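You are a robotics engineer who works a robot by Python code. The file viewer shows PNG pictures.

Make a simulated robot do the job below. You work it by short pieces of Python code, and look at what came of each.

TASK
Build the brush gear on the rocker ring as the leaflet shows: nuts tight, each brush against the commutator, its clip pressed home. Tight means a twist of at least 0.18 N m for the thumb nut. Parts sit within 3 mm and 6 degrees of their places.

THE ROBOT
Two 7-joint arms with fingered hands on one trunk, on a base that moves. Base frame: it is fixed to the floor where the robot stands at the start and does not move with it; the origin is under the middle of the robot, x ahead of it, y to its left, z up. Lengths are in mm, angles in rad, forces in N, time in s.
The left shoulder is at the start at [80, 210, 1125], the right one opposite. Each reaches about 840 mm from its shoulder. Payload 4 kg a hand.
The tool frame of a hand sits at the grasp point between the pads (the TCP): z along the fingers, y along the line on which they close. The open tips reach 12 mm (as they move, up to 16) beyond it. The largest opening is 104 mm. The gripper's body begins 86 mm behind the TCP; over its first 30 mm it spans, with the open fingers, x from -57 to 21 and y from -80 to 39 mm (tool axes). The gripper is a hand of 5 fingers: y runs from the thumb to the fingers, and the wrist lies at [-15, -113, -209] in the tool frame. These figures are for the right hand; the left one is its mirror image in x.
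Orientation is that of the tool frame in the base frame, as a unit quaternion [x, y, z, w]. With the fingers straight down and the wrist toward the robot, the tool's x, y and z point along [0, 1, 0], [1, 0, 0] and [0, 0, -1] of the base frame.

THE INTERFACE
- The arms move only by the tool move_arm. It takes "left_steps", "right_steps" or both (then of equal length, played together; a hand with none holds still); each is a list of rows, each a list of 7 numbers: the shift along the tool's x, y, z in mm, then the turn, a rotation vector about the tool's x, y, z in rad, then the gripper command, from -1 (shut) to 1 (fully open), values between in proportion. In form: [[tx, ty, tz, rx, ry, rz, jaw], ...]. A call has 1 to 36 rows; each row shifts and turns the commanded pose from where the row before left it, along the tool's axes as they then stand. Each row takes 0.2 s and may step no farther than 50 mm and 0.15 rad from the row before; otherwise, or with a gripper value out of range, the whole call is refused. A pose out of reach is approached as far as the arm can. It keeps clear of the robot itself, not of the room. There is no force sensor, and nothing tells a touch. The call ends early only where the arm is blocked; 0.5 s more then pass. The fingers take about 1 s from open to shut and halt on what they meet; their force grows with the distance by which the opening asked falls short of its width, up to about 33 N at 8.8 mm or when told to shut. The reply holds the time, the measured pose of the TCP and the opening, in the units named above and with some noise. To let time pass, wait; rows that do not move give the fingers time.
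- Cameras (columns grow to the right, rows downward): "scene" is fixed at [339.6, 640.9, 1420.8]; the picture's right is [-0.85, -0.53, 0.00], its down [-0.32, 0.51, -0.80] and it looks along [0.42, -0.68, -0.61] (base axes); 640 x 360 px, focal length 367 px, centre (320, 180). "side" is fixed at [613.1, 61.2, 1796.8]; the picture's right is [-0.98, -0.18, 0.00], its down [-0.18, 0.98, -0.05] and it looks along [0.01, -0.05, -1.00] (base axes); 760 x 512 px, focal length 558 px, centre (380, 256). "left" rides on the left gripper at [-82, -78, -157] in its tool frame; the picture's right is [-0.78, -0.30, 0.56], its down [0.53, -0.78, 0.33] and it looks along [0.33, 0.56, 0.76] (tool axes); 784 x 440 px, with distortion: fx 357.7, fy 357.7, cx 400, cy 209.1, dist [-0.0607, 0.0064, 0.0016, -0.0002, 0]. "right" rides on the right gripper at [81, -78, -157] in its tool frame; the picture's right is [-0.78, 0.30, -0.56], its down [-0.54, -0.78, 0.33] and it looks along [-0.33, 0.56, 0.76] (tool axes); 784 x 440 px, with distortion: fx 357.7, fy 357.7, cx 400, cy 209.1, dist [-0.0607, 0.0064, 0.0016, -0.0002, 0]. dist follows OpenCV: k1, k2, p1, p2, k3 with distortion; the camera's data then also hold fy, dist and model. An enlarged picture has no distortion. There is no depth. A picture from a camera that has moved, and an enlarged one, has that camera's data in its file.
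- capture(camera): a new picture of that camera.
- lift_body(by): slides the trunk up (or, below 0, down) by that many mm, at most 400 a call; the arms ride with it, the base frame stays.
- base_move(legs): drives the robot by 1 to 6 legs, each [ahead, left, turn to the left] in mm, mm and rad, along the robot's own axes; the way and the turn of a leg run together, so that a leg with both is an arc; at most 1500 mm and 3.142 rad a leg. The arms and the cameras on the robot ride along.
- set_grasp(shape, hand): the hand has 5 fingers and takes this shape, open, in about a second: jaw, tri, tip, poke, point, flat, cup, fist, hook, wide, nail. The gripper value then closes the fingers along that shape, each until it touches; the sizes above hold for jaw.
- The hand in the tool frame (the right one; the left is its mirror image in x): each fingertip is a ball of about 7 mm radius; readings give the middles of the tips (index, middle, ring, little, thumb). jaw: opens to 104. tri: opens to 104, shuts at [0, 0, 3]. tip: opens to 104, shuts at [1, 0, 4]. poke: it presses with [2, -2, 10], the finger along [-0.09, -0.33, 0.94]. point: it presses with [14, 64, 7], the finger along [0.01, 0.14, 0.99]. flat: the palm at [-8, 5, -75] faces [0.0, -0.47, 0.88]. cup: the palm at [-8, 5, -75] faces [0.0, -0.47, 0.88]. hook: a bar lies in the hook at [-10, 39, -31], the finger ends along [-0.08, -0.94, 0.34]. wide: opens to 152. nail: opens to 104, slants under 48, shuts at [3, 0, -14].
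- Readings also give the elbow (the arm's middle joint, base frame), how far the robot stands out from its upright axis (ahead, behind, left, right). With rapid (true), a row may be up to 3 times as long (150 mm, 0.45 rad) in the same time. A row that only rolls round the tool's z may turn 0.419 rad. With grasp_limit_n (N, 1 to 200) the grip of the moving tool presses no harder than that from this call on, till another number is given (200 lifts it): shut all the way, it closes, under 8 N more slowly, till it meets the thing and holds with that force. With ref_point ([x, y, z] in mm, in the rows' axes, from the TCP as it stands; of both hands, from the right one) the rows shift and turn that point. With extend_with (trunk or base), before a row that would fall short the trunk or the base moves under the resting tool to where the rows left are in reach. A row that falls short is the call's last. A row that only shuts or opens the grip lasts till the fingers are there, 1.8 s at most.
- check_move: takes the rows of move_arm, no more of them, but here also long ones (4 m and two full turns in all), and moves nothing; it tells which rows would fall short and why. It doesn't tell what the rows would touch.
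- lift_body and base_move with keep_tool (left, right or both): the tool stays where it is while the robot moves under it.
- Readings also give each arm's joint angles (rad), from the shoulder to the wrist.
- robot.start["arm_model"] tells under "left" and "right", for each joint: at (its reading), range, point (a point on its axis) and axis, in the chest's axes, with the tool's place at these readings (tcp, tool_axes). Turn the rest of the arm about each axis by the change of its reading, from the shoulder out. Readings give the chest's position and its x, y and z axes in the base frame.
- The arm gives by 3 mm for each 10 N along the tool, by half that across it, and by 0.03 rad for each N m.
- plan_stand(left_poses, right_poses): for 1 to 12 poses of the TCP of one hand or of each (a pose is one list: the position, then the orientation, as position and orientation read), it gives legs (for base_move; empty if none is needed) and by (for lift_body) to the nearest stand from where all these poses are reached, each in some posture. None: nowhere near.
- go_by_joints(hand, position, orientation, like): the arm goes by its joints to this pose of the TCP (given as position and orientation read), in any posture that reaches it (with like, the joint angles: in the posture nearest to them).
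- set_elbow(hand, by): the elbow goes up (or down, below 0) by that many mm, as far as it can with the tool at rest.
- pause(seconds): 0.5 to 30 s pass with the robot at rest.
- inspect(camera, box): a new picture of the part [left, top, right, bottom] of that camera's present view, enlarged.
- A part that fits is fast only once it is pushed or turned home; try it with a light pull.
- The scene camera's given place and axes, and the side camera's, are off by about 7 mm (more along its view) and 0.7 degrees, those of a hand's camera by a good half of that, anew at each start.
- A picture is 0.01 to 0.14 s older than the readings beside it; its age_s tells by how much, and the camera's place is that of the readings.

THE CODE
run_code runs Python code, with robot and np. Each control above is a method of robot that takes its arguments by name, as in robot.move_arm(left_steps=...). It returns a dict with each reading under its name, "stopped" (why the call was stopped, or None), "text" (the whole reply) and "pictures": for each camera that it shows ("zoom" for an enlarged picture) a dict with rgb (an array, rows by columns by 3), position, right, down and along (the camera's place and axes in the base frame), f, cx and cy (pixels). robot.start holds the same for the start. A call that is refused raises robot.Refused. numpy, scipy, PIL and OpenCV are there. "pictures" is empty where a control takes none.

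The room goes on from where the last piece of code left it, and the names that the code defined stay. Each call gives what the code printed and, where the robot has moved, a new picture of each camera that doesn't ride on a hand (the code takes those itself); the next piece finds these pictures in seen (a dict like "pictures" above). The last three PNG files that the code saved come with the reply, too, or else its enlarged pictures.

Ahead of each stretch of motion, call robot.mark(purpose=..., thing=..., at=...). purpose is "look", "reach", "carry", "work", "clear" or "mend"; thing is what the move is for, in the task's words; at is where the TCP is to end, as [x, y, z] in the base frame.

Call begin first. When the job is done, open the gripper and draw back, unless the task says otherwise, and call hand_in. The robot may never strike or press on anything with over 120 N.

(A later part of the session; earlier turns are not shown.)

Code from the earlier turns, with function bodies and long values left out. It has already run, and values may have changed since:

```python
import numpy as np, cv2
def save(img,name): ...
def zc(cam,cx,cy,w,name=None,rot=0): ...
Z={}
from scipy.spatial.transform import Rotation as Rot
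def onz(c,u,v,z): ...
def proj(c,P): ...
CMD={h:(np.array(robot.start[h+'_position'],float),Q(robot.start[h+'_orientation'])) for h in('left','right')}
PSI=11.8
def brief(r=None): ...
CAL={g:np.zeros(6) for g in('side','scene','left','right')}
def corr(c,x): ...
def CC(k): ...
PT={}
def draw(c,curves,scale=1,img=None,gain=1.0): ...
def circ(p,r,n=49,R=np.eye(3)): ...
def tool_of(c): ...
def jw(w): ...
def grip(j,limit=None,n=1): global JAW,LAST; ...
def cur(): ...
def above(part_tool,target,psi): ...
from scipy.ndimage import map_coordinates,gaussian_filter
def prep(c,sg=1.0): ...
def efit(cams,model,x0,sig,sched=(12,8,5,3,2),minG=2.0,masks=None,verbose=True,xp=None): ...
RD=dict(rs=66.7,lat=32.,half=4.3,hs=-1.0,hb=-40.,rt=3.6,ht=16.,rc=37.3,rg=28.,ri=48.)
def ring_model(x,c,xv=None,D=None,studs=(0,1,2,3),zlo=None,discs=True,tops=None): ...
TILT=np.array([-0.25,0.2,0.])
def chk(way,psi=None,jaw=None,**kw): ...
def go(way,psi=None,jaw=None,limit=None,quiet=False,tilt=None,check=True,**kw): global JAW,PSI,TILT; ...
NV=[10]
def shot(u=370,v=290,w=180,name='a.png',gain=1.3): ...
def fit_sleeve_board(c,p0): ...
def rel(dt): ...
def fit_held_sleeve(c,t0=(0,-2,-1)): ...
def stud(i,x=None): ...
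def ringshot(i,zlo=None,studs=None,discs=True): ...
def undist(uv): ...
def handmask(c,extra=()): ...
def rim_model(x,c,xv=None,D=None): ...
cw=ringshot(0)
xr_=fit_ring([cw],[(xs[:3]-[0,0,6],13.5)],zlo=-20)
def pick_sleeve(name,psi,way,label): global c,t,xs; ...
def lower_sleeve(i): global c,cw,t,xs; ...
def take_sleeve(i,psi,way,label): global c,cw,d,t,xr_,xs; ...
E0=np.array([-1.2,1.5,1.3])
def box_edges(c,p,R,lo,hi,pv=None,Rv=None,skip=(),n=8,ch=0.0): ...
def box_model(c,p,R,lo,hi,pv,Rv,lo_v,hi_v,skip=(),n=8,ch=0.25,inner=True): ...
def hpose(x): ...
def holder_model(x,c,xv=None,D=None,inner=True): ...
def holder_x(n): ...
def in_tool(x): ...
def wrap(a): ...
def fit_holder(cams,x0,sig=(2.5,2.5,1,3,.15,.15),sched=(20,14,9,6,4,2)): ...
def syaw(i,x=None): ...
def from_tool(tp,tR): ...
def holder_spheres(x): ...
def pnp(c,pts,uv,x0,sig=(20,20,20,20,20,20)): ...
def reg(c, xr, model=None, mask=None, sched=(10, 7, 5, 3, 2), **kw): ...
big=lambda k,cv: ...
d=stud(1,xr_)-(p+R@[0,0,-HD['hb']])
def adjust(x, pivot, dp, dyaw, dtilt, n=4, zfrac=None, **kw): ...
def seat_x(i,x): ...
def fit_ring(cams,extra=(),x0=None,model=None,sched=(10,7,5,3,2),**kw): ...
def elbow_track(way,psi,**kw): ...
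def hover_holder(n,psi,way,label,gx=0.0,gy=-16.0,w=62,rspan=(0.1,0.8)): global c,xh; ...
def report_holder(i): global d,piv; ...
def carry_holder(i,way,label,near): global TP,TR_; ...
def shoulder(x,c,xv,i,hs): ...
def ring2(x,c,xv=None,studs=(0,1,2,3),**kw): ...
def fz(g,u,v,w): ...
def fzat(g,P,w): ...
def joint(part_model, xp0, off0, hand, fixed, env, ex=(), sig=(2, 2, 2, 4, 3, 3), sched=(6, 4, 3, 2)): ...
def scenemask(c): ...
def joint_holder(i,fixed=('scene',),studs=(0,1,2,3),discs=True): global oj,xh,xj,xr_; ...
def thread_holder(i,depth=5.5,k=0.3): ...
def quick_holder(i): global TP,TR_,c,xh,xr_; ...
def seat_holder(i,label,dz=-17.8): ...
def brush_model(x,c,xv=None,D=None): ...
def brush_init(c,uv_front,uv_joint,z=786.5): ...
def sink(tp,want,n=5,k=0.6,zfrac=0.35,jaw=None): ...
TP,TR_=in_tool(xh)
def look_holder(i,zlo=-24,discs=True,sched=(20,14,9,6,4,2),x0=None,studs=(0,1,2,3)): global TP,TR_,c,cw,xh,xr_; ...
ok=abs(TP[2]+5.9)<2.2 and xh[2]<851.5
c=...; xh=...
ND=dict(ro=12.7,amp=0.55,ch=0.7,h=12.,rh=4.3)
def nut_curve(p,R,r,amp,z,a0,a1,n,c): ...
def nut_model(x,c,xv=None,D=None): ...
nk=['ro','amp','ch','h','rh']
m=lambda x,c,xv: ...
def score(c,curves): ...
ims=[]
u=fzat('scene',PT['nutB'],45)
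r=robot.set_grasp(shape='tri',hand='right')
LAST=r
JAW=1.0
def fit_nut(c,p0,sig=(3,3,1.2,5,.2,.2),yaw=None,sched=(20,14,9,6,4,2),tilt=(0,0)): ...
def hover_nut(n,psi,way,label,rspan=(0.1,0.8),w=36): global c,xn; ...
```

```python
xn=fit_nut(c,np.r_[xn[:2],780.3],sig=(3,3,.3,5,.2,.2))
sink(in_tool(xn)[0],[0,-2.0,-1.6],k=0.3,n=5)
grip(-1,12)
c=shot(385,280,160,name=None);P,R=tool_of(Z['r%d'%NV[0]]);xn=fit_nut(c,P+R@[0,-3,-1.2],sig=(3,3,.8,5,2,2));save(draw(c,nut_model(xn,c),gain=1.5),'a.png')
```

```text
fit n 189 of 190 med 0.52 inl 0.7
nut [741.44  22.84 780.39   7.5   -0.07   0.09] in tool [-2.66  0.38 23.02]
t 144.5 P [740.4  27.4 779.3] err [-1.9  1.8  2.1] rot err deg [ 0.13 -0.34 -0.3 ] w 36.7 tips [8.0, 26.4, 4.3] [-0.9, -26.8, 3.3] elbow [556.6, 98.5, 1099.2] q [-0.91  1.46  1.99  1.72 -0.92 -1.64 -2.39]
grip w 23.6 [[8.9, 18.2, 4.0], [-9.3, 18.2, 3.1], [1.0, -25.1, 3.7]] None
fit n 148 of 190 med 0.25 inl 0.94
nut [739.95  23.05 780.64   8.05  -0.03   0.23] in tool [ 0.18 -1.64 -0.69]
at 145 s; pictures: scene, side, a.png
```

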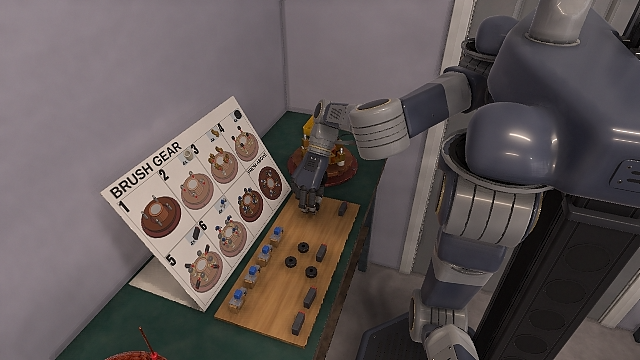

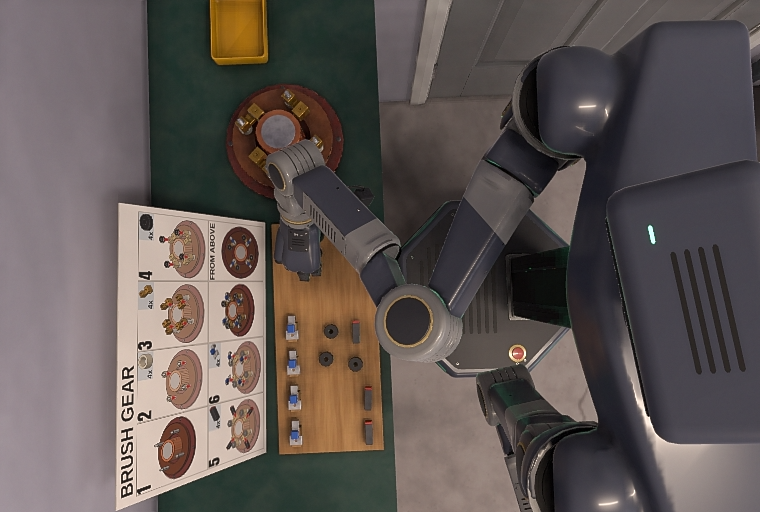

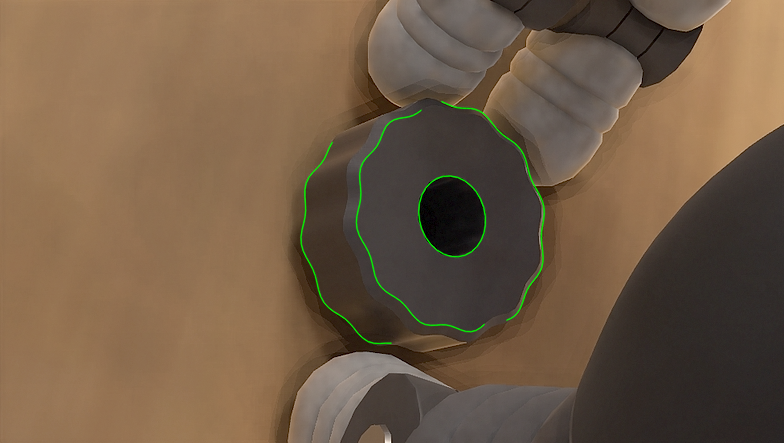

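```python
grip(-1,14,2)
c=shot(385,280,160,name=None);P,R=tool_of(Z['r%d'%NV[0]]);xn=fit_nut(c,P+R@[0,-3,-1.0],sig=(3,3,.8,5,2,2));save(draw(c,nut_model(xn,c),gain=1.5),'a.png')
```

```text
grip w 15.5 [[8.2, 14.8, 3.6], [-10.3, 12.6, 3.8], [0.4, -19.9, 3.9]] None
fit n 100 of 190 med 0.3 inl 0.92
nut [741.15  23.65 781.5   12.92  -0.69   0.16] in tool [-0.65 -2.04 -1.05]
at 146 s; pictures: scene, side, a.png
```

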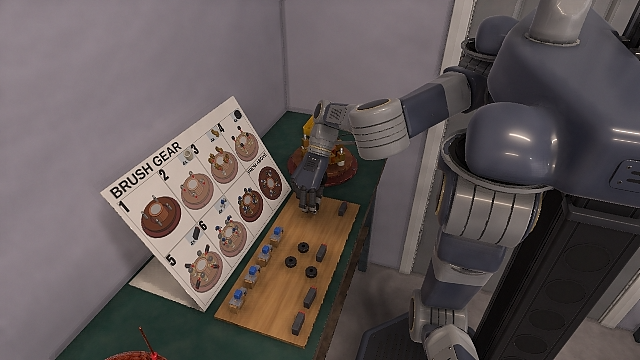

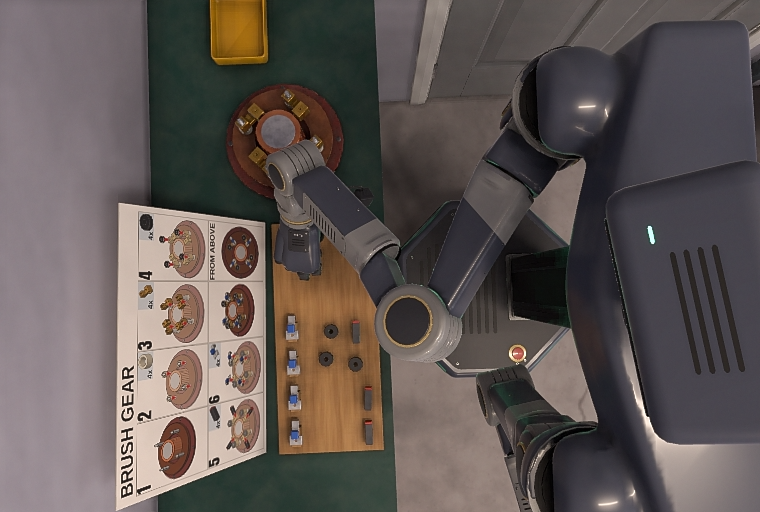

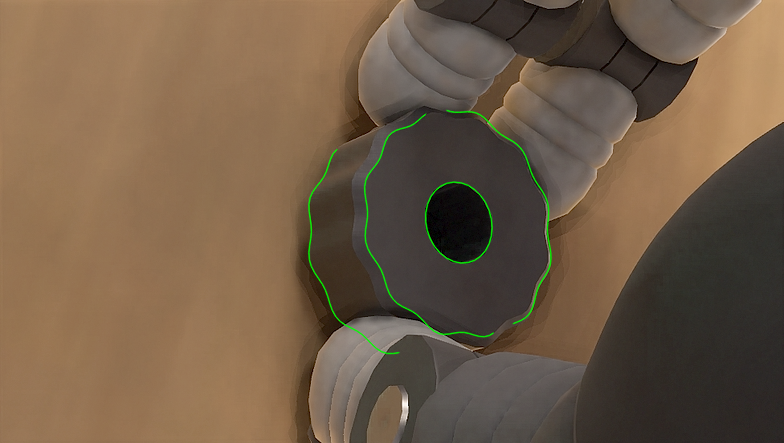

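```python
def env_holders(x,c,xv=None,which=(0,1,2,3),tips=(),discs=True):
    xv=x if xv is None else xv;out=[]
    if discs: out+=ring_model(x,c,xv,studs=(),tops=())
    for i in tips: out+=ring_model(x,c,xv,studs=(),tops=(i,),discs=False)
    for i in which: out+=holder_model(seat_x(i,x),c,seat_x(i,xv))[:-4]
    return out
def comm_mask(c,x):
    # pixels hidden by the commutator matter only for things behind it; handled by the robust fit
    return None
NUTS=[]
def look_nut(i,sched=(14,9,6,4,2)):
    global c,cw,xn,xr_,d,TP,TR_
    c=shot(370,285,170,name=None);cw=ringshot(i);P,R=tool_of(Z['r%d'%NV[0]])
    xn=fit_nut(c,P+R@TP,sig=(2,2,.6,5,2,2),sched=sched);TP,TR_=in_tool(xn)
    ex=[(xn[:3]-[0,0,5.5],15)]+[(stud(j)+[0,0,7],15) for j in NUTS]
    m=lambda x,c,xv:env_holders(x,c,xv,tips=[j for j in range(4) if j not in NUTS and j!=i])
    xr_=fit_ring([cw],ex,model=m,sched=(10,8,6,4,3,2));xr_=fit_ring([cw,c],ex,x0=xr_,model=m,sched=(4,3,2))
    save(np.vstack([draw(k,m(xr_,k,xr_)+nut_model(xn,k)+ring_model(xr_,k,studs=(),tops=(i,),discs=False),gain=1.4) for k in(c,cw)]),'a.png')
    p,R=hpose(xn);d=stud(i,xr_)+[0,0,RD['ht']]-(p+R@[0,0,-ND['H']]);print('stud tip - nut bottom',d.round(2),'tilt',xn[4:].round(1))
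def carry_nut(i,psi,way,label):
    global TP,TR_
    TP,TR_=in_tool(xn)
    tg=above(TP,stud(i)+[0,0,RD['ht']+4+ND['H']],psi)-E0*[1,1,0]
    robot.mark(purpose='carry',thing=label+' onto its stud',at=[tg[0],tg[1],855])
    go([cur()+[0,0,70]]+way+[tg+[0,0,22],tg+[0,0,8],tg],psi,rspan=(0.15,0.8),step=38)
    look_nut(i)
carry_nut(0,95,[],'first thumb nut')
u=fzat('scene',stud(0)+[0,0,15],50);save(draw(u,[],gain=1.4),'b.png')
```

```text
t 148.9 P [ 839.3 -106.4  862.1] err [-1.5  0.6 -0.6] rot err deg [ 0.24 -0.33 -0.19] w 14.5 tips [8.9, 12.7, 4.3] [0.4, -20.1, 3.5] elbow [676.1, 1.7, 1159.8] q [-0.38  1.67  1.89  1.44 -1.32 -1.79 -2.49]
fit n 91 of 190 med 0.26 inl 0.89
nut [ 837.38 -109.31  862.38   12.08    0.06   -0.46] in tool [ 0.05 -2.22 -1.06]
fit n 213 of 609 med 0.73 inl 0.68
ring [ 836.55 -173.49  830.8    86.3    -0.02    0.04]
fit n 259 of 1218 med 0.64 inl 0.6
ring [ 836.54 -173.44  830.57   86.33   -0.05    0.11]
stud tip - nut bottom [ 3.32  2.42 -3.24] tilt [ 0.1 -0.5]
at 149 s; pictures: scene, side, a.png, b.png
```

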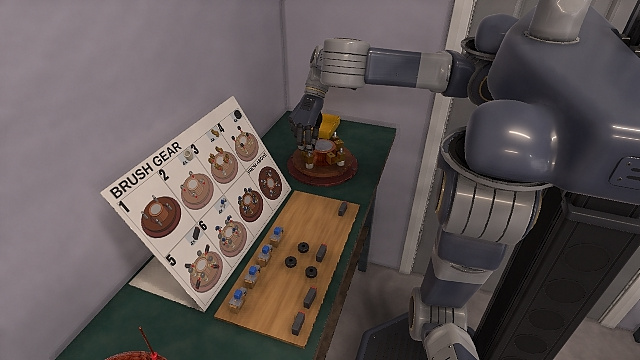

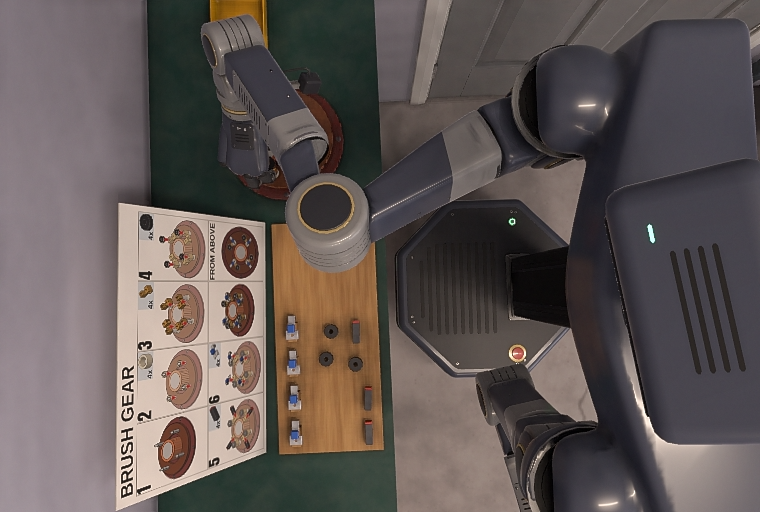

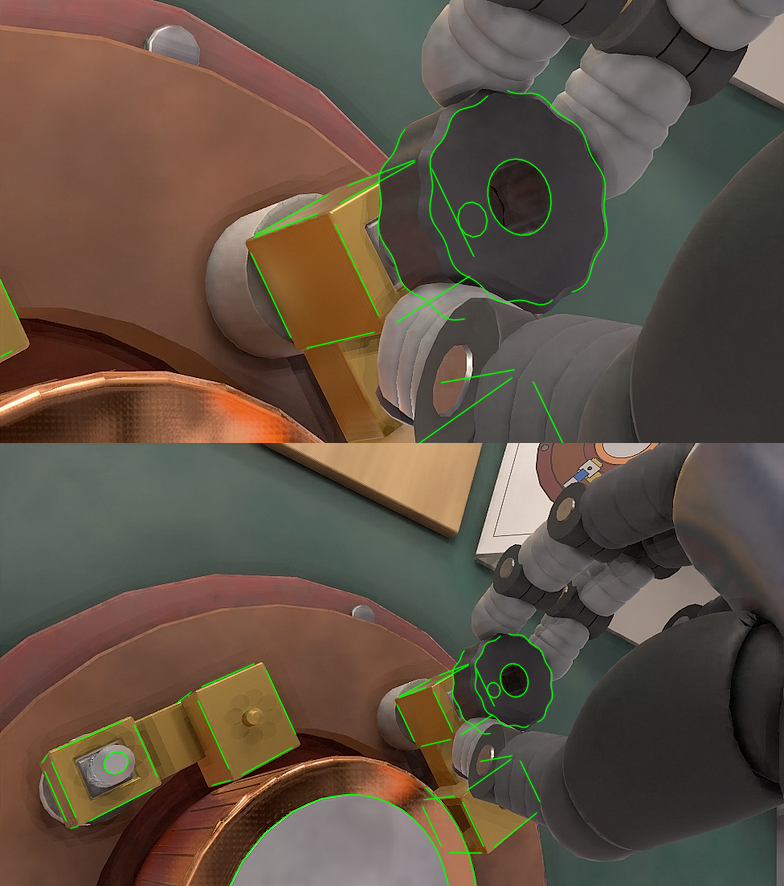

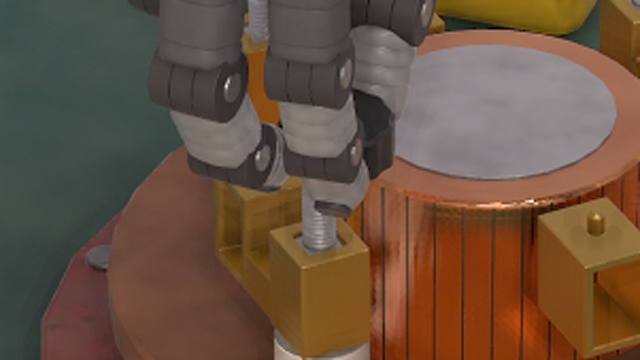

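```python
p=cur()+[d[0],d[1],0]
go([p+[0,0,-1],p+[0,0,d[2]-5]],minn=5)
look_nut(0)
u=fzat('scene',stud(0)+[0,0,15],50);save(draw(u,[],gain=1.4),'b.png')
```

```text
t 150.8 P [ 841.4 -104.7  855.8] err [-2.7 -0.2  1.3] rot err deg [ 0.24 -0.33 -0.19] w 14.9 tips [8.9, 12.7, 4.3] [0.4, -20.1, 3.5] elbow [677.5, 1.6, 1157.6] q [-0.37  1.65  1.9   1.42 -1.3  -1.78 -2.48]
fit n 97 of 190 med 0.34 inl 0.84
nut [ 841.89 -107.52  857.12   11.97    0.4    -0.3 ] in tool [-0.02 -2.61 -1.16]
fit n 213 of 609 med 0.61 inl 0.69
ring [ 837.34 -173.75  832.07   86.38    0.      0.03]
fit n 256 of 1218 med 0.57 inl 0.7
ring [ 837.53 -173.61  831.38   86.38   -0.01    0.04]
stud tip - nut bottom [-0.23  0.38  2.88] tilt [ 0.4 -0.3]
at 151 s; pictures: scene, side, a.png, b.png
```

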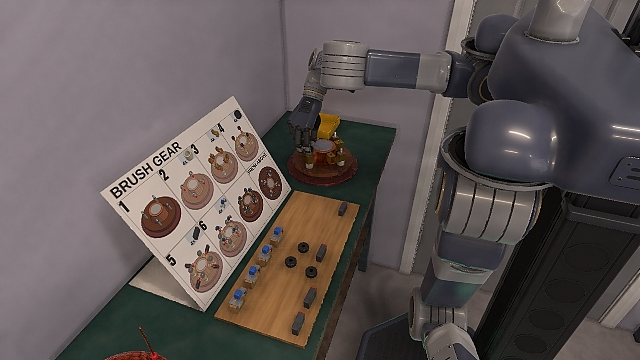

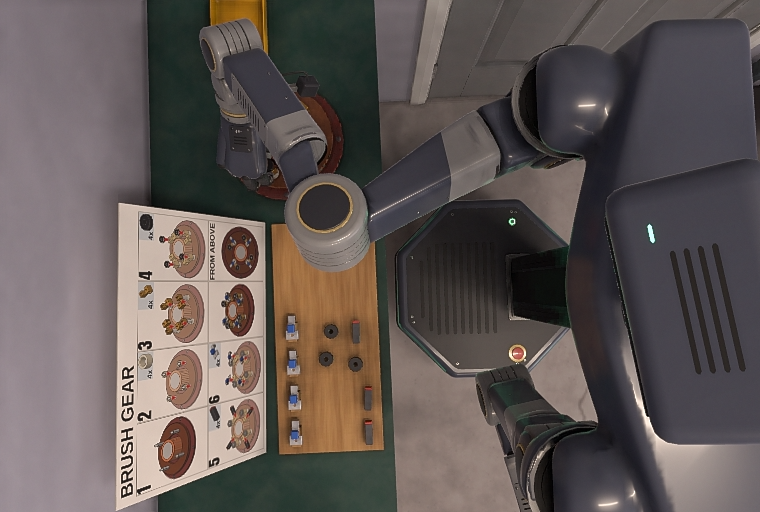

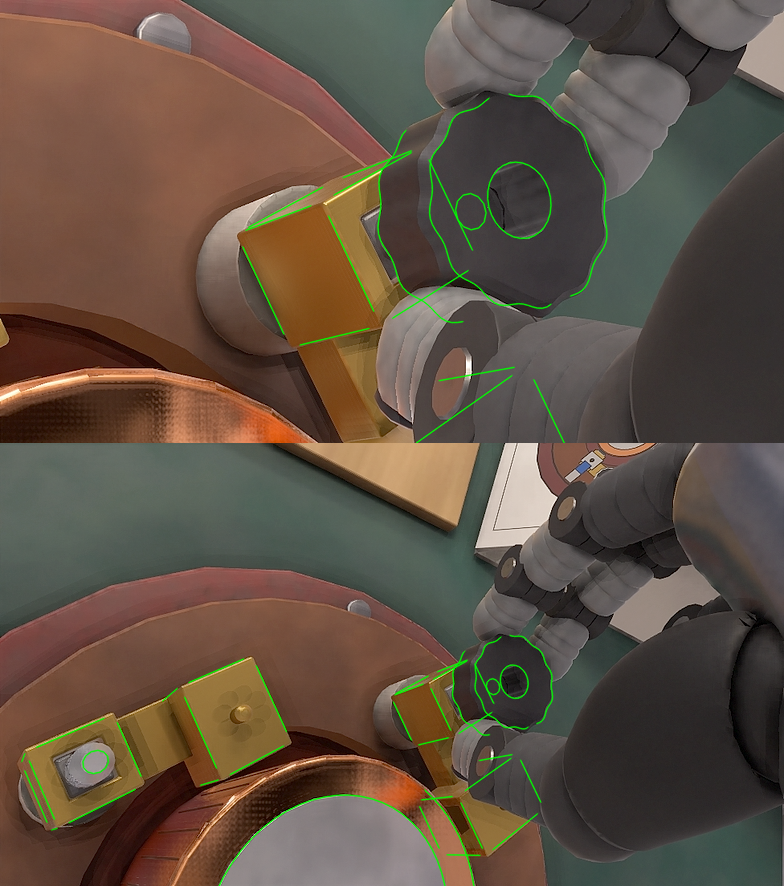

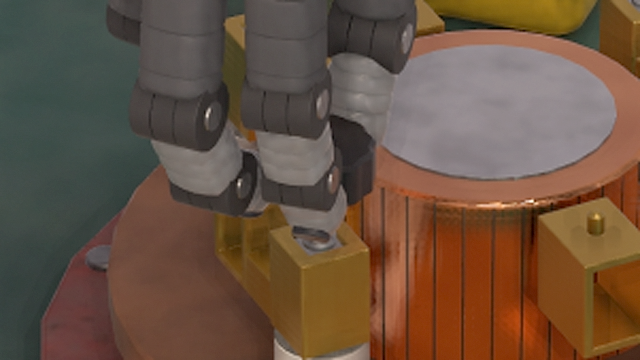

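```python
go([cur()+[0,0,-4]],minn=3)
look_nut(0);print(LAST['right_fingertips'])
```

```text
t 151.8 P [ 841.7 -104.5  852.5] err [-2.4  0.   2. ] rot err deg [ 0.24 -0.33 -0.19] w 14.8 tips [8.9, 12.7, 4.3] [-0.6, -20.4, 3.3] elbow [681.0, 2.0, 1152.5] q [-0.37  1.64  1.9   1.41 -1.3  -1.77 -2.48]
fit n 83 of 190 med 0.74 inl 0.58
nut [ 841.71 -107.93  852.78   13.92    3.      0.53] in tool [-0.06 -3.18 -0.98]
fit n 206 of 609 med 0.6 inl 0.64
ring [ 836.99 -173.28  831.71   86.32   -0.03    0.04]
fit n 250 of 1218 med 0.69 inl 0.64
ring [ 837.07 -173.18  831.25   86.37   -0.05    0.08]
stud tip - nut bottom [-0.3   0.61  7.03] tilt [3.  0.5]
[[8.9, 12.7, 4.3], [-8.4, 12.9, 3.3], [-26.5, -4.9, -65.5], [-36.9, -4.6, -70.0], [-0.6, -20.4, 3.3]]
at 152 s; pictures: scene, side, a.png
```

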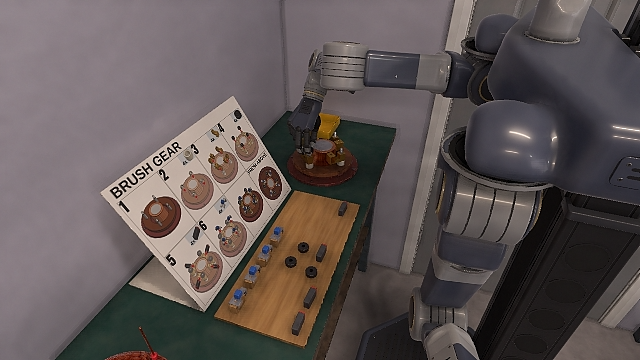

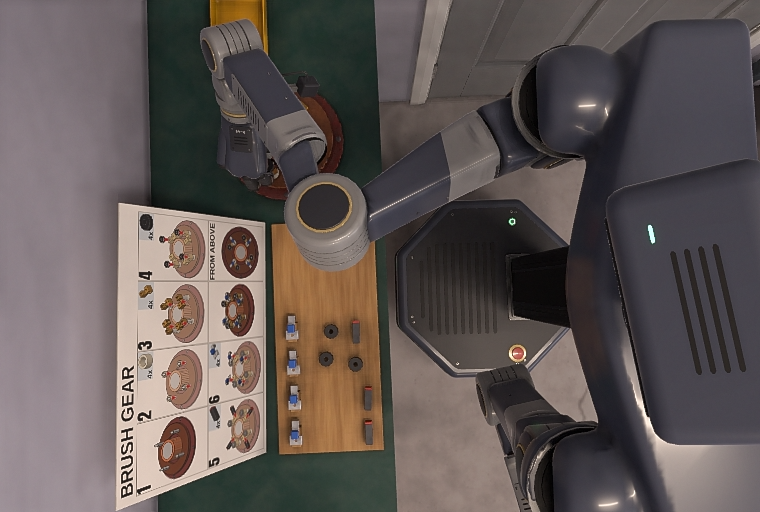

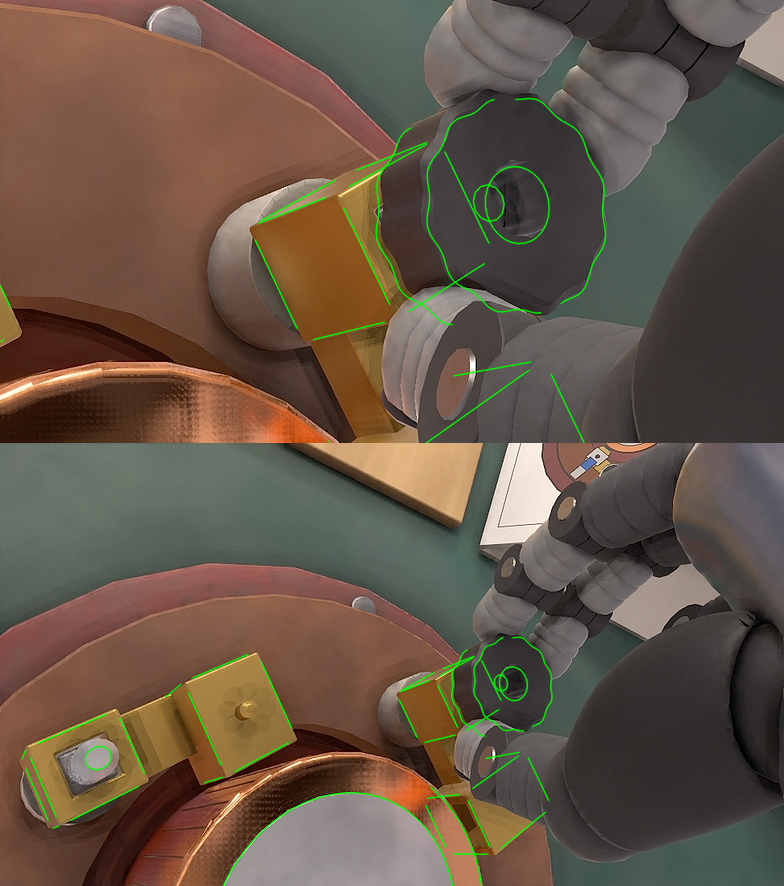

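```python
go([cur()+[0,0,-4]],minn=3)
look_nut(0);print(LAST['right_fingertips'])
```

```text
t 152.7 P [ 842.8 -103.4  847.9] err [-1.3  1.1  1.4] rot err deg [ 0.35 -0.21 -0.19] w 14.9 tips [9.6, 14.2, 3.7] [-0.6, -20.4, 3.3] elbow [679.3, 0.2, 1152.5] q [-0.37  1.63  1.9   1.41 -1.29 -1.77 -2.48]
fit n 85 of 190 med 0.66 inl 0.6
nut [ 840.39 -108.05  848.05   15.17    4.4    -0.04] in tool [-0.06 -2.92 -0.92]
fit n 186 of 609 med 0.58 inl 0.66
ring [ 836.09 -173.83  831.23   86.38   -0.01    0.06]
fit n 220 of 1218 med 0.61 inl 0.66
ring [ 836.1  -173.82  831.16   86.38   -0.07    0.1 ]
stud tip - nut bottom [-0.1  -0.24 11.62] tilt [ 4.4 -0. ]
[[9.6, 14.2, 3.7], [-8.4, 12.9, 3.3], [-26.5, -4.9, -65.5], [-36.9, -4.6, -70.0], [-0.6, -20.4, 3.3]]
at 153 s; pictures: scene, side, a.png
```

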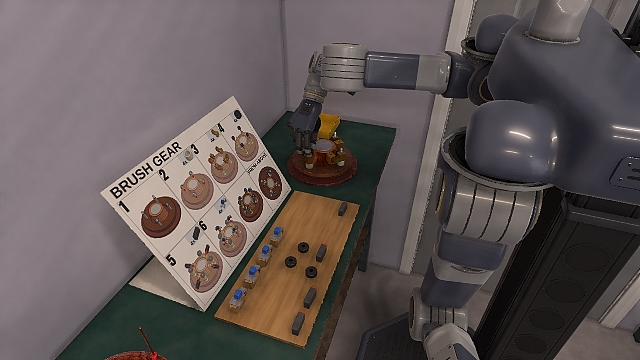

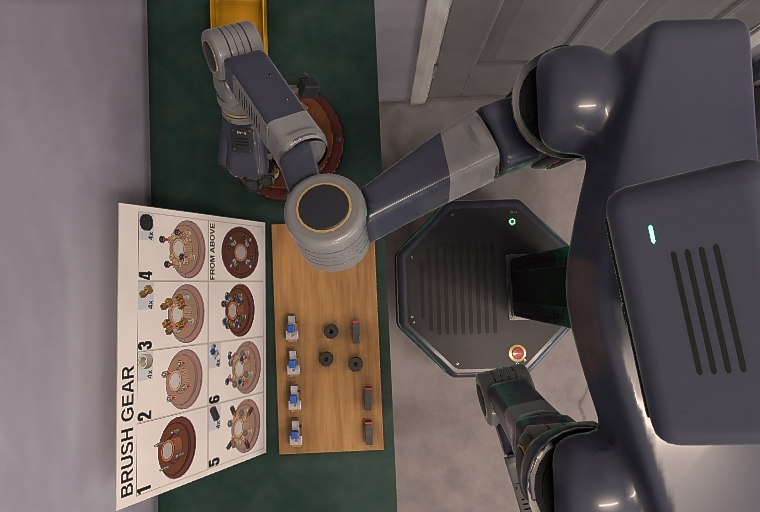

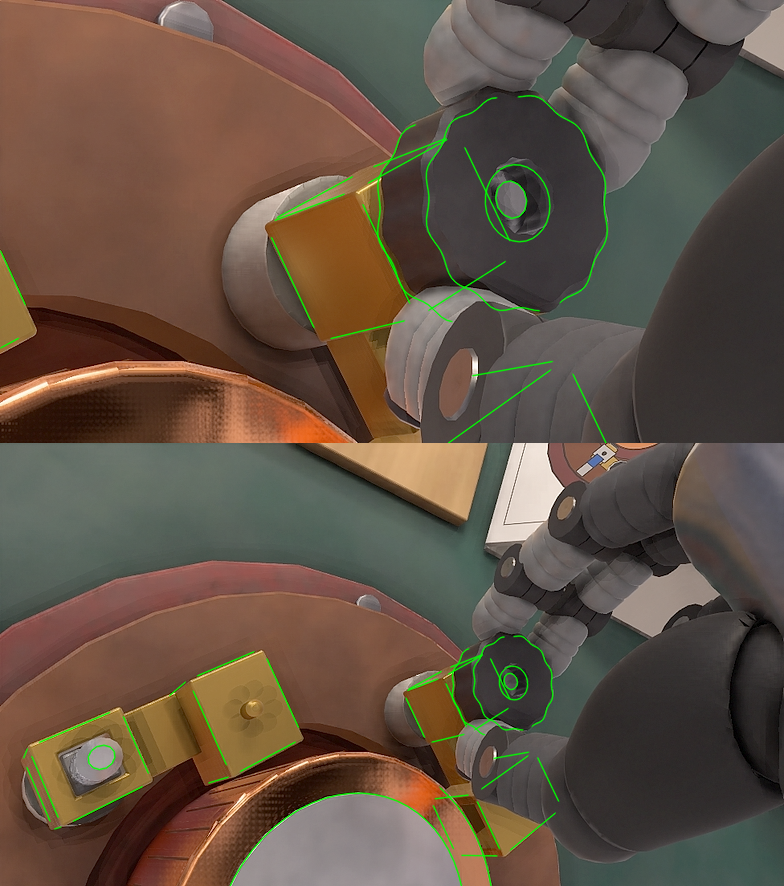

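```python
def nut_height(name='a.png',h0=None,tp=None):
    global c,xn
    c=shot(393,280,130,name=None);P,R=tool_of(Z['r%d'%NV[0]]);tp=TP if tp is None else tp
    xn=fit_nut(c,P+R@tp,sig=(2,2,1.0,5,.3,.3),sched=(18,12,8,5,3,2))
    p=xn[:3];best=None
    for h in np.arange(-4,4.1,0.25):
        for ex in(-.3,0,.3):
            for ey in(-.3,0,.3):
                s=score(c,[circ(p+[ex,ey,h],RD['rf'],24)])
                if best is None or s>best[0]: best=(s,h,ex,ey)
    x=efit([c],lambda x,c,xv:[circ(p+x,RD['rf'],24)],[best[2],best[3],best[1]],[.15,.15,3],sched=(3,2),xp=[0,0,best[1]],verbose=False)
    print('stud tip above nut top',x.round(2),'lobe phase',round(xn[3]%30,1),'rel hand',round((xn[3]-PSI)%30,1))
    if name: save(draw(c,nut_model(xn,c)+[(circ(p+x,RD['rf'],24),(255,0,0))],gain=1.5),name)
    return x[2]
go([cur()+[0,0,-4]],minn=3)
nut_height();print(LAST['right_fingertips'])
u=fzat('scene',stud(0)+[0,0,10],50);save(draw(u,[],gain=1.4),'b.png')
```

```text
t 153.6 P [ 841.  -103.5  846.8] err [-3.1  1.   4.3] rot err deg [ 0.36 -0.33 -0.19] w 15.0 tips [9.1, 12.8, 4.3] [-0.6, -20.4, 3.3] elbow [683.5, -0.5, 1151.5] q [-0.37  1.63  1.9   1.4  -1.28 -1.77 -2.48]
fit n 69 of 190 med 0.43 inl 0.77
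nut [ 842.11 -107.28  846.7    18.93   -0.03    0.04] in tool [-0.76 -2.43 -0.74]
stud tip above nut top [-0.12  0.11 -1.49] lobe phase 18.9 rel hand 13.9
[[9.1, 12.8, 4.3], [-8.4, 12.9, 3.3], [-26.5, -4.9, -65.5], [-36.9, -4.6, -70.0], [-0.6, -20.4, 3.3]]
at 154 s; pictures: scene, side, a.png, b.png
```

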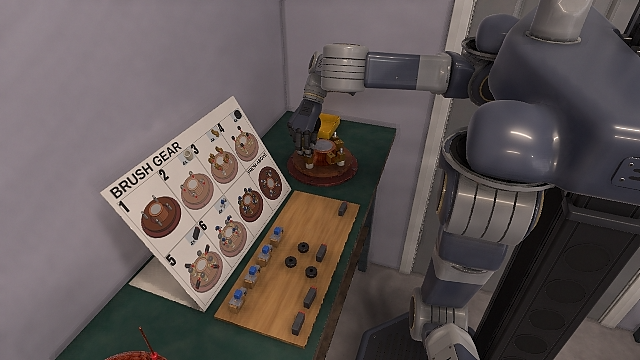

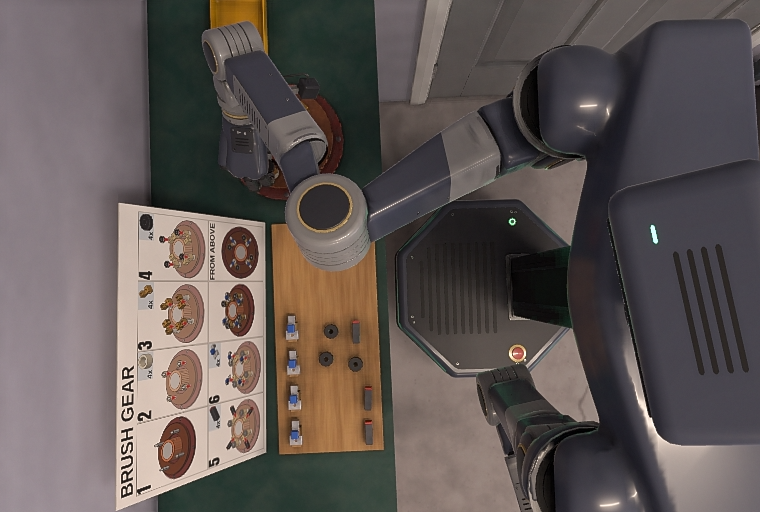

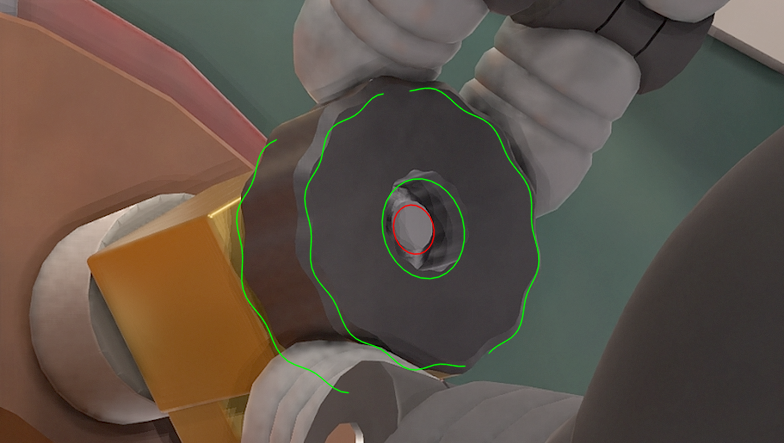

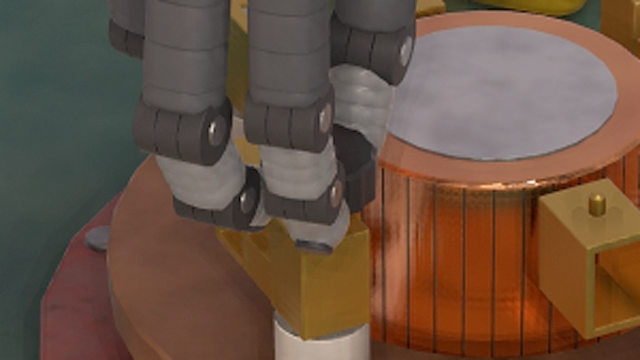

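```python
def roll(dpsi,piv,jaw=None,dz=0.0,rate=0.24,limit=None,check=True,dxy=(0,0),ease=True):
    # turn the hand about the vertical through piv (tool axes); dpsi<0 is clockwise from above
    global PSI,JAW,LAST,TILT
    jaw=JAW if jaw is None else jaw;a=-np.radians(dpsi);n=max(1,int(np.ceil(abs(a)/rate)))
    w=np.ones(n+(1 if ease and n>2 else 0));
    if ease and n>2: w[0]=w[-1]=0.5
    w/=w.sum();rows=[[0,0,float(-dz*k),0,0,float(a*k),jaw] for k in w];ref=[float(piv[0]),float(piv[1]),0.]
    if check:
        r=robot.check_move(right_steps=rows,ref_point=ref)
        if 'every row is in reach' not in r['text']: print(r['text']);raise RuntimeError('reach')
    r=robot.move_arm(right_steps=rows,ref_point=ref,**({'grasp_limit_n':limit} if limit else {}));LAST=r
    P,R=CMD['right'];q=P+R@ref+R@[0,0,-dz];R=R@Rot.from_rotvec([0,0,a]).as_matrix();CMD['right']=(q-R@ref,R);PSI+=dpsi;JAW=jaw
    brief()
    if r['stopped']: print(r['text']);raise RuntimeError('stopped')
    return r
print(TILT,LAST.get('right joints allow a turn about the tool\'s z of'))
robot.mark(purpose='work',thing='first thumb nut, screw it down',at=list(cur()))
PIV=np.array([-0.3,-2.5])
roll(-205,PIV)
nut_height();print(LAST['right_fingertips'])
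u=fzat('scene',stud(0)+[0,0,10],50);save(draw(u,[],gain=1.4),'b.png')
```

```text
[0. 0. 0.] [1.222, -0.873]
t 157.2 P [ 839.3 -108.4  845.7] err [-4.7  1.1  3.2] rot err deg [0.02 0.11 0.19] w 15.7 tips [8.1, 12.5, 4.5] [-1.1, -20.0, 2.7] elbow [576.5, 85.8, 1089.1] q [-0.82  1.46  1.66  1.24 -2.13 -1.55  1.74]
fit n 58 of 190 med 0.42 inl 0.67
nut [ 840.62 -105.    847.93   30.27    0.02   -0.01] in tool [-1.23 -3.02 -1.84]
stud tip above nut top [-0.03  0.08 -0.86] lobe phase 0.3 rel hand 20.3
[[8.1, 12.5, 4.5], [-8.4, 12.9, 3.3], [-26.5, -4.9, -65.5], [-36.9, -4.6, -70.0], [-1.1, -20.0, 2.7]]
at 157 s; pictures: scene, side, a.png, b.png
```

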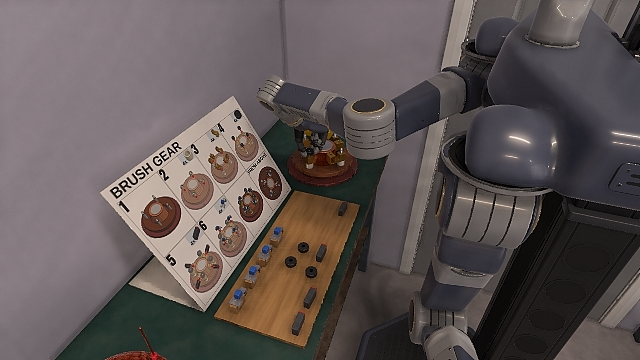

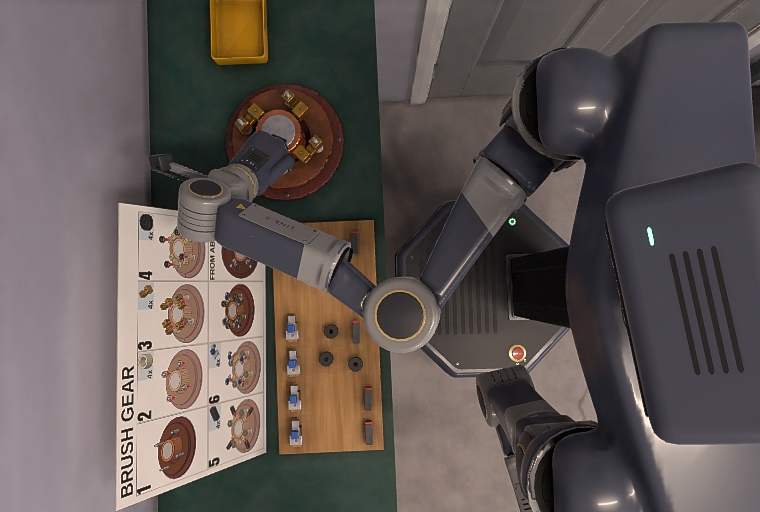

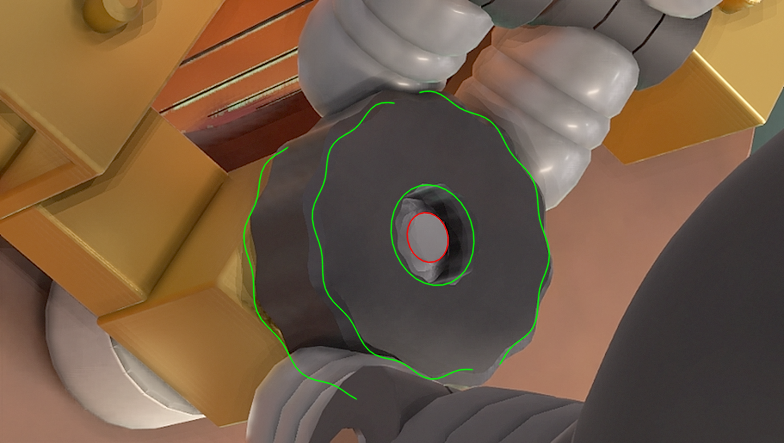

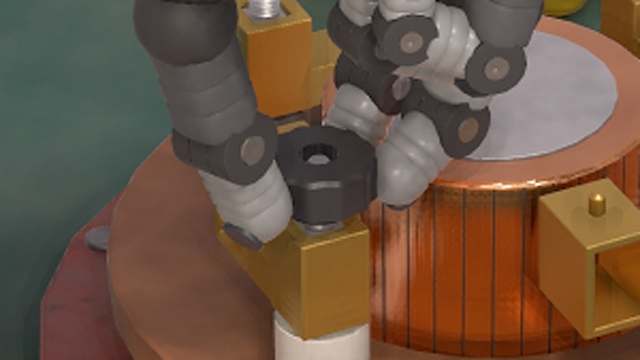

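```python
try:
    print(robot.check_move(right_steps=[[0.5,0.2,-0.5,0,0,-0.4,jw(34)]]*3,ref_point=[-0.3,-2.5,0])['text'])
except robot.Refused as e: print(e)
grip(jw(34),200);brief()
h=nut_height(tp=np.array([-2,-3,-3]))
```

```text
every row is in reach
right fingertips at the last pose, as now bent (base frame): [[860.0, -111.0, 840.0], [850.0, -124.0, 840.0], [825.0, -125.0, 909.0], [818.0, -134.0, 914.0], [830.0, -96.0, 841.0]]
grip w 34.1 [[7.6, 22.9, 4.5], [-9.1, 25.6, 3.8], [-0.3, -26.5, 3.4]] None
t 158.8 P [ 841.7 -107.   843.5] err [-2.3  2.5  1. ] rot err deg [ 0.09 -0.13 -0.04] w 34.1 tips [7.6, 22.9, 4.5] [-0.3, -26.5, 3.4] elbow [578.6, 88.0, 1088.6] q [-0.82  1.45  1.66  1.23 -2.13 -1.55  1.75]
fit n 88 of 190 med 0.87 inl 0.55
nut [ 841.59 -104.25  849.22   17.68   -0.05    0.21] in tool [-1.32 -3.17 -6.63]
stud tip above nut top [-0.04  0.08 -0.48] lobe phase 17.7 rel hand 7.7
at 159 s; pictures: scene, side, a.png
```

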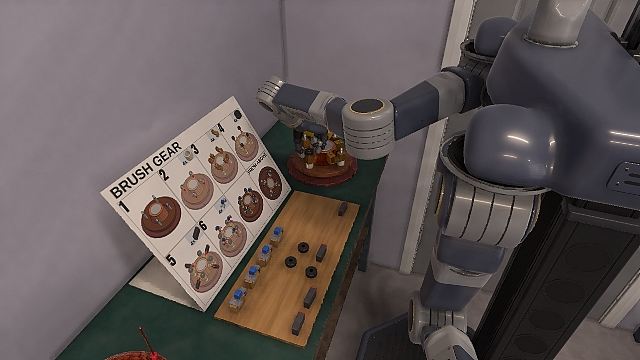

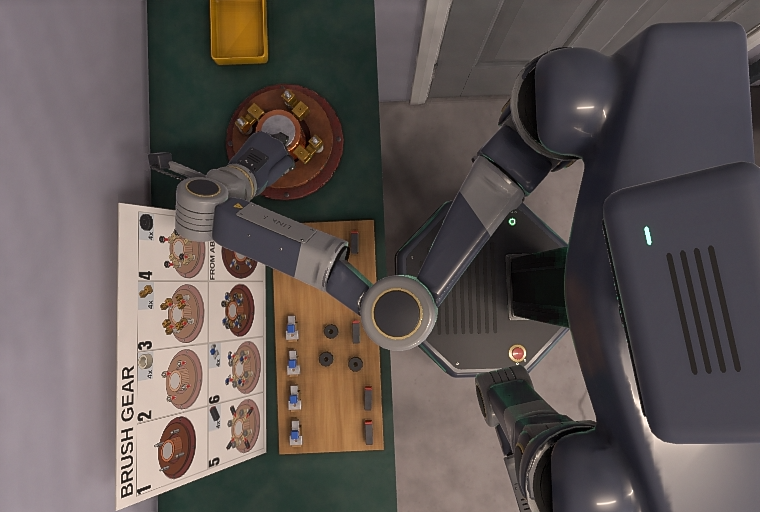

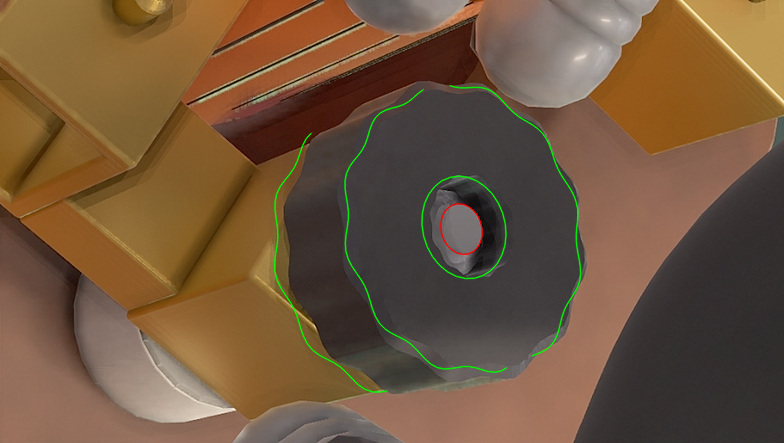

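```python
z=zc('right',405,280,100);save(draw(corr(z,CAL['right']),[],gain=1.8),'a.png')
u=fzat('scene',stud(0)+[0,0,8],28);save(draw(u,[],gain=1.8),'b.png')
ks=[k for k in Z if k.startswith('r') and k[1:].isdigit()][-8:]
ims=[]
for k in ks:
    cc=CC(k);P,R=tool_of(Z[k]);uv=proj(cc,P+R@[0,-2.5,1])[0];s=cc['f']/2157;h=int(190*s);x0,y0=int(uv[0]-h),int(max(0,uv[1]-h))
    ims.append(cv2.resize(draw(cc,[],gain=1.9)[y0:y0+2*h,x0:x0+2*h],(380,380)))
save(np.vstack([np.hstack(ims[:4]),np.hstack(ims[4:])]),'c.png')
```

```text
at 159 s; pictures: a.png, b.png, c.png
```

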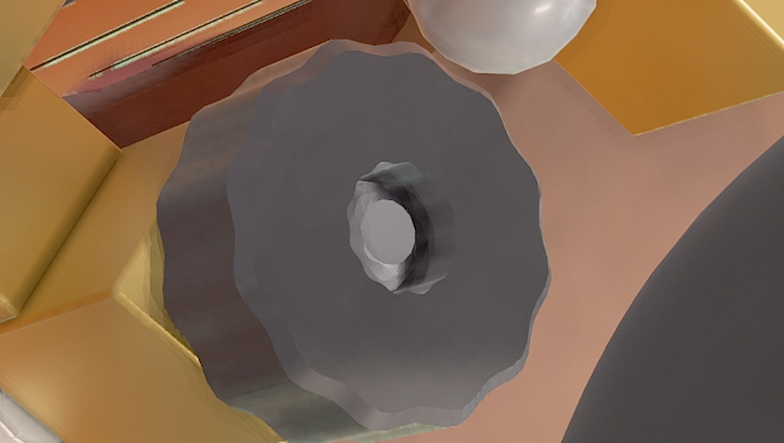

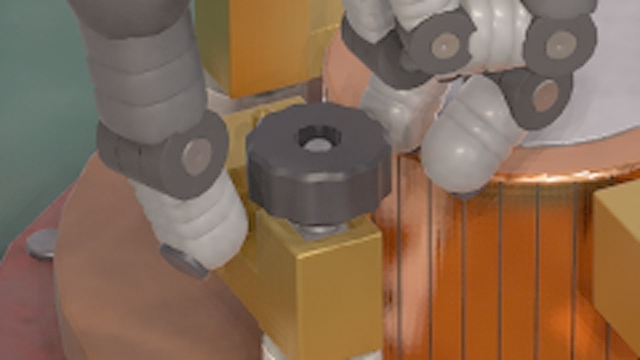

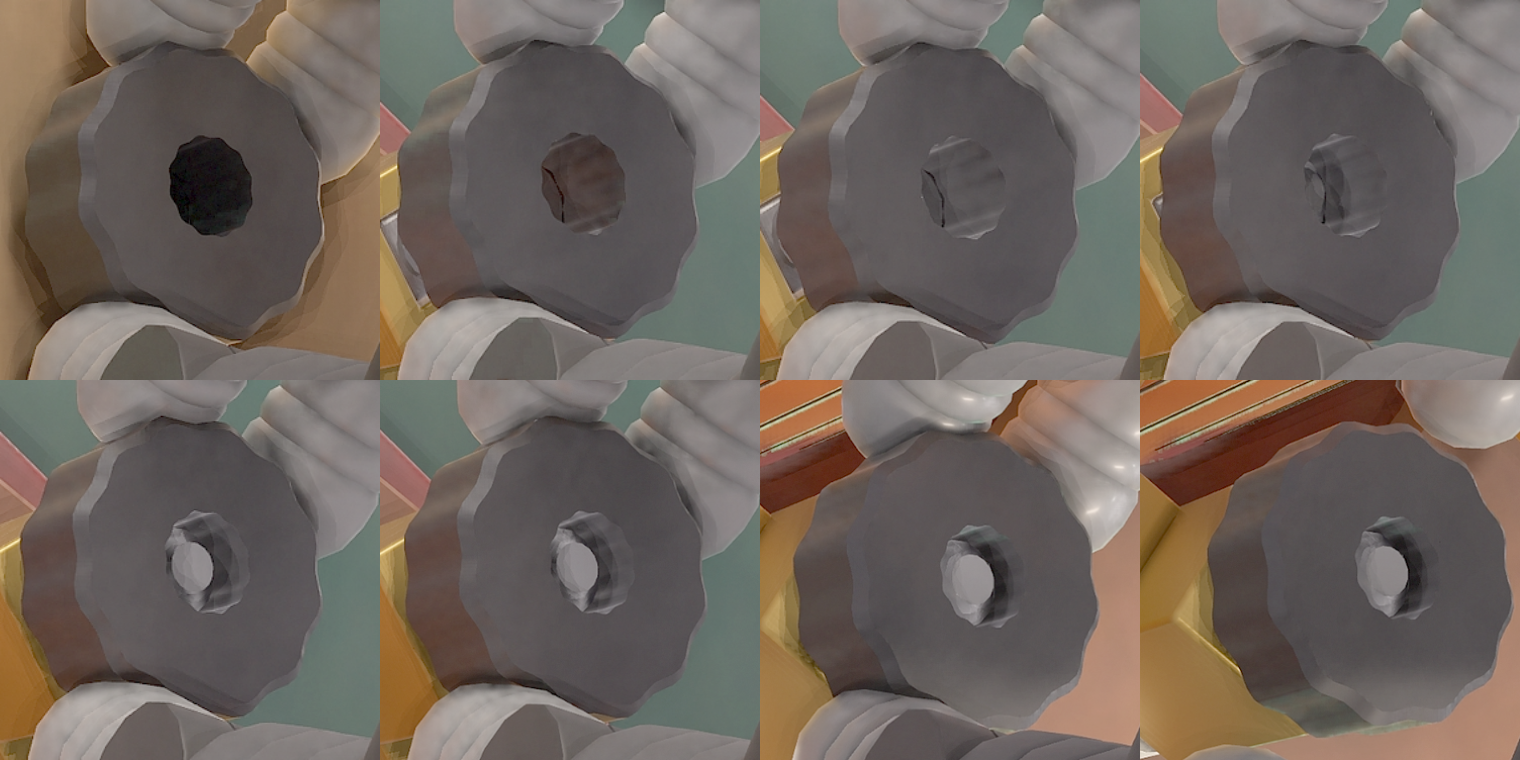

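```python
def run_rows(rows,piv,limit=None,check=True,quiet=False):
    global PSI,JAW,LAST
    ref=np.array([piv[0],piv[1],0.]);P,R=CMD['right'];q=P+R@ref;out=[];dps=0
    for dw,dpsi,j in rows:   # world shift of the pivot, turn in degrees, jaw
        out.append([*map(float,R.T@np.array(dw,float)),0.,0.,float(-np.radians(dpsi)),float(j)]);q=q+dw;R=R@Rot.from_rotvec([0,0,-np.radians(dpsi)]).as_matrix();dps+=dpsi
    if check:
        r=robot.check_move(right_steps=out,ref_point=ref.tolist())
        if 'every row is in reach' not in r['text']: print(r['text']);raise RuntimeError('reach')
    r=robot.move_arm(right_steps=out,ref_point=ref.tolist(),**({'grasp_limit_n':limit} if limit else {}));LAST=r
    CMD['right']=(q-R@ref,R);PSI+=dps;JAW=rows[-1][2]
    if not quiet: brief()
    if r['stopped']: print(r['text']);raise RuntimeError('stopped')
    return r
Z3=np.zeros(3)
def wts(dpsi,rate):
    n=int(np.ceil(np.radians(abs(dpsi))/rate));w=np.ones(n+1);w[0]=w[-1]=0.5;return w/w.sum()
JO=jw(38)
def back_rows(dpsi,shift=Z3,lift=6.):
    w=wts(dpsi,0.40);n=len(w);z=np.zeros(n);z[0]=lift*0.75;z[1]=lift*0.25;z[-2]=-lift*0.3;z[-1]=-lift*0.7
    return [(np.array(shift)*(k==1)+[0,0,z[k]],dpsi*w[k],JO) for k in range(n)]
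def fwd_rows(dpsi,dz,rate=0.3):
    w=wts(dpsi,rate);return [(np.array([0,0,dz*k]),dpsi*k,-1) for k in w]
def scene_nut(i,z0=None,name='b.png',w=40):
    u=fzat('scene',stud(i)+[0,0,8],w);s=stud(i);mk=scenemask(u);best=None
    mod=lambda x,c,xv:[k for j,k in enumerate(nut_model(np.r_[s[:2]+x[2:4],x[0],x[1],0,0],c))]
    for z in np.arange(841,851,0.5):
        for a in range(0,30,5):
            sc=score(u,mod([z,a,0,0],u,None))
            if best is None or sc>best[0]:best=(sc,z,a)
    x=efit([u],mod,[best[1],best[2],0,0],[2,6,.15,.15],sched=(4,3,2),masks=[mk],minG=1.0);print('scene nut top z',x.round(2))
    if name: save(draw(u,mod(x,u,x),gain=1.7),name)
    return x
scene_nut(0,name='c.png')
run_rows(back_rows(225,shift=[-2.2,0.3,1.8])+[(Z3,0,JO),(Z3,0,-1),(Z3,0,-1)],PIV,limit=14)
print(LAST['right_fingertips'])
run_rows(fwd_rows(-235,-0.9),PIV)
print(LAST['right_fingertips'])
grip(JO);brief()
scene_nut(0);c=shot(400,280,130,gain=1.6)
```

```text
fit n 183 of 190 med 0.47 inl 0.76
scene nut top z [848.01  23.13   0.12   0.07]
Traceback (most recent call last):
  File "code83", line 35, in <module>
    run_rows(back_rows(225,shift=[-2.2,0.3,1.8])+[(Z3,0,JO),(Z3,0,-1),(Z3,0,-1)],PIV,limit=14)
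    ~~~~~~~~^^^^^^^^^^^^^^^^^^^^^^^^^^^^^^^^^^^^^^^^^^^^^^^^^^^^^^^^^^^^^^^^^^^^^^^^^^^^^^^^^^
  File "code83", line 10, in run_rows
    r=robot.move_arm(right_steps=out,ref_point=ref.tolist(),**({'grasp_limit_n':limit} if limit else {}));LAST=r
Refused: row 1 steps farther than a row can; nothing moved
at 159 s; pictures: scene, side, c.png
```

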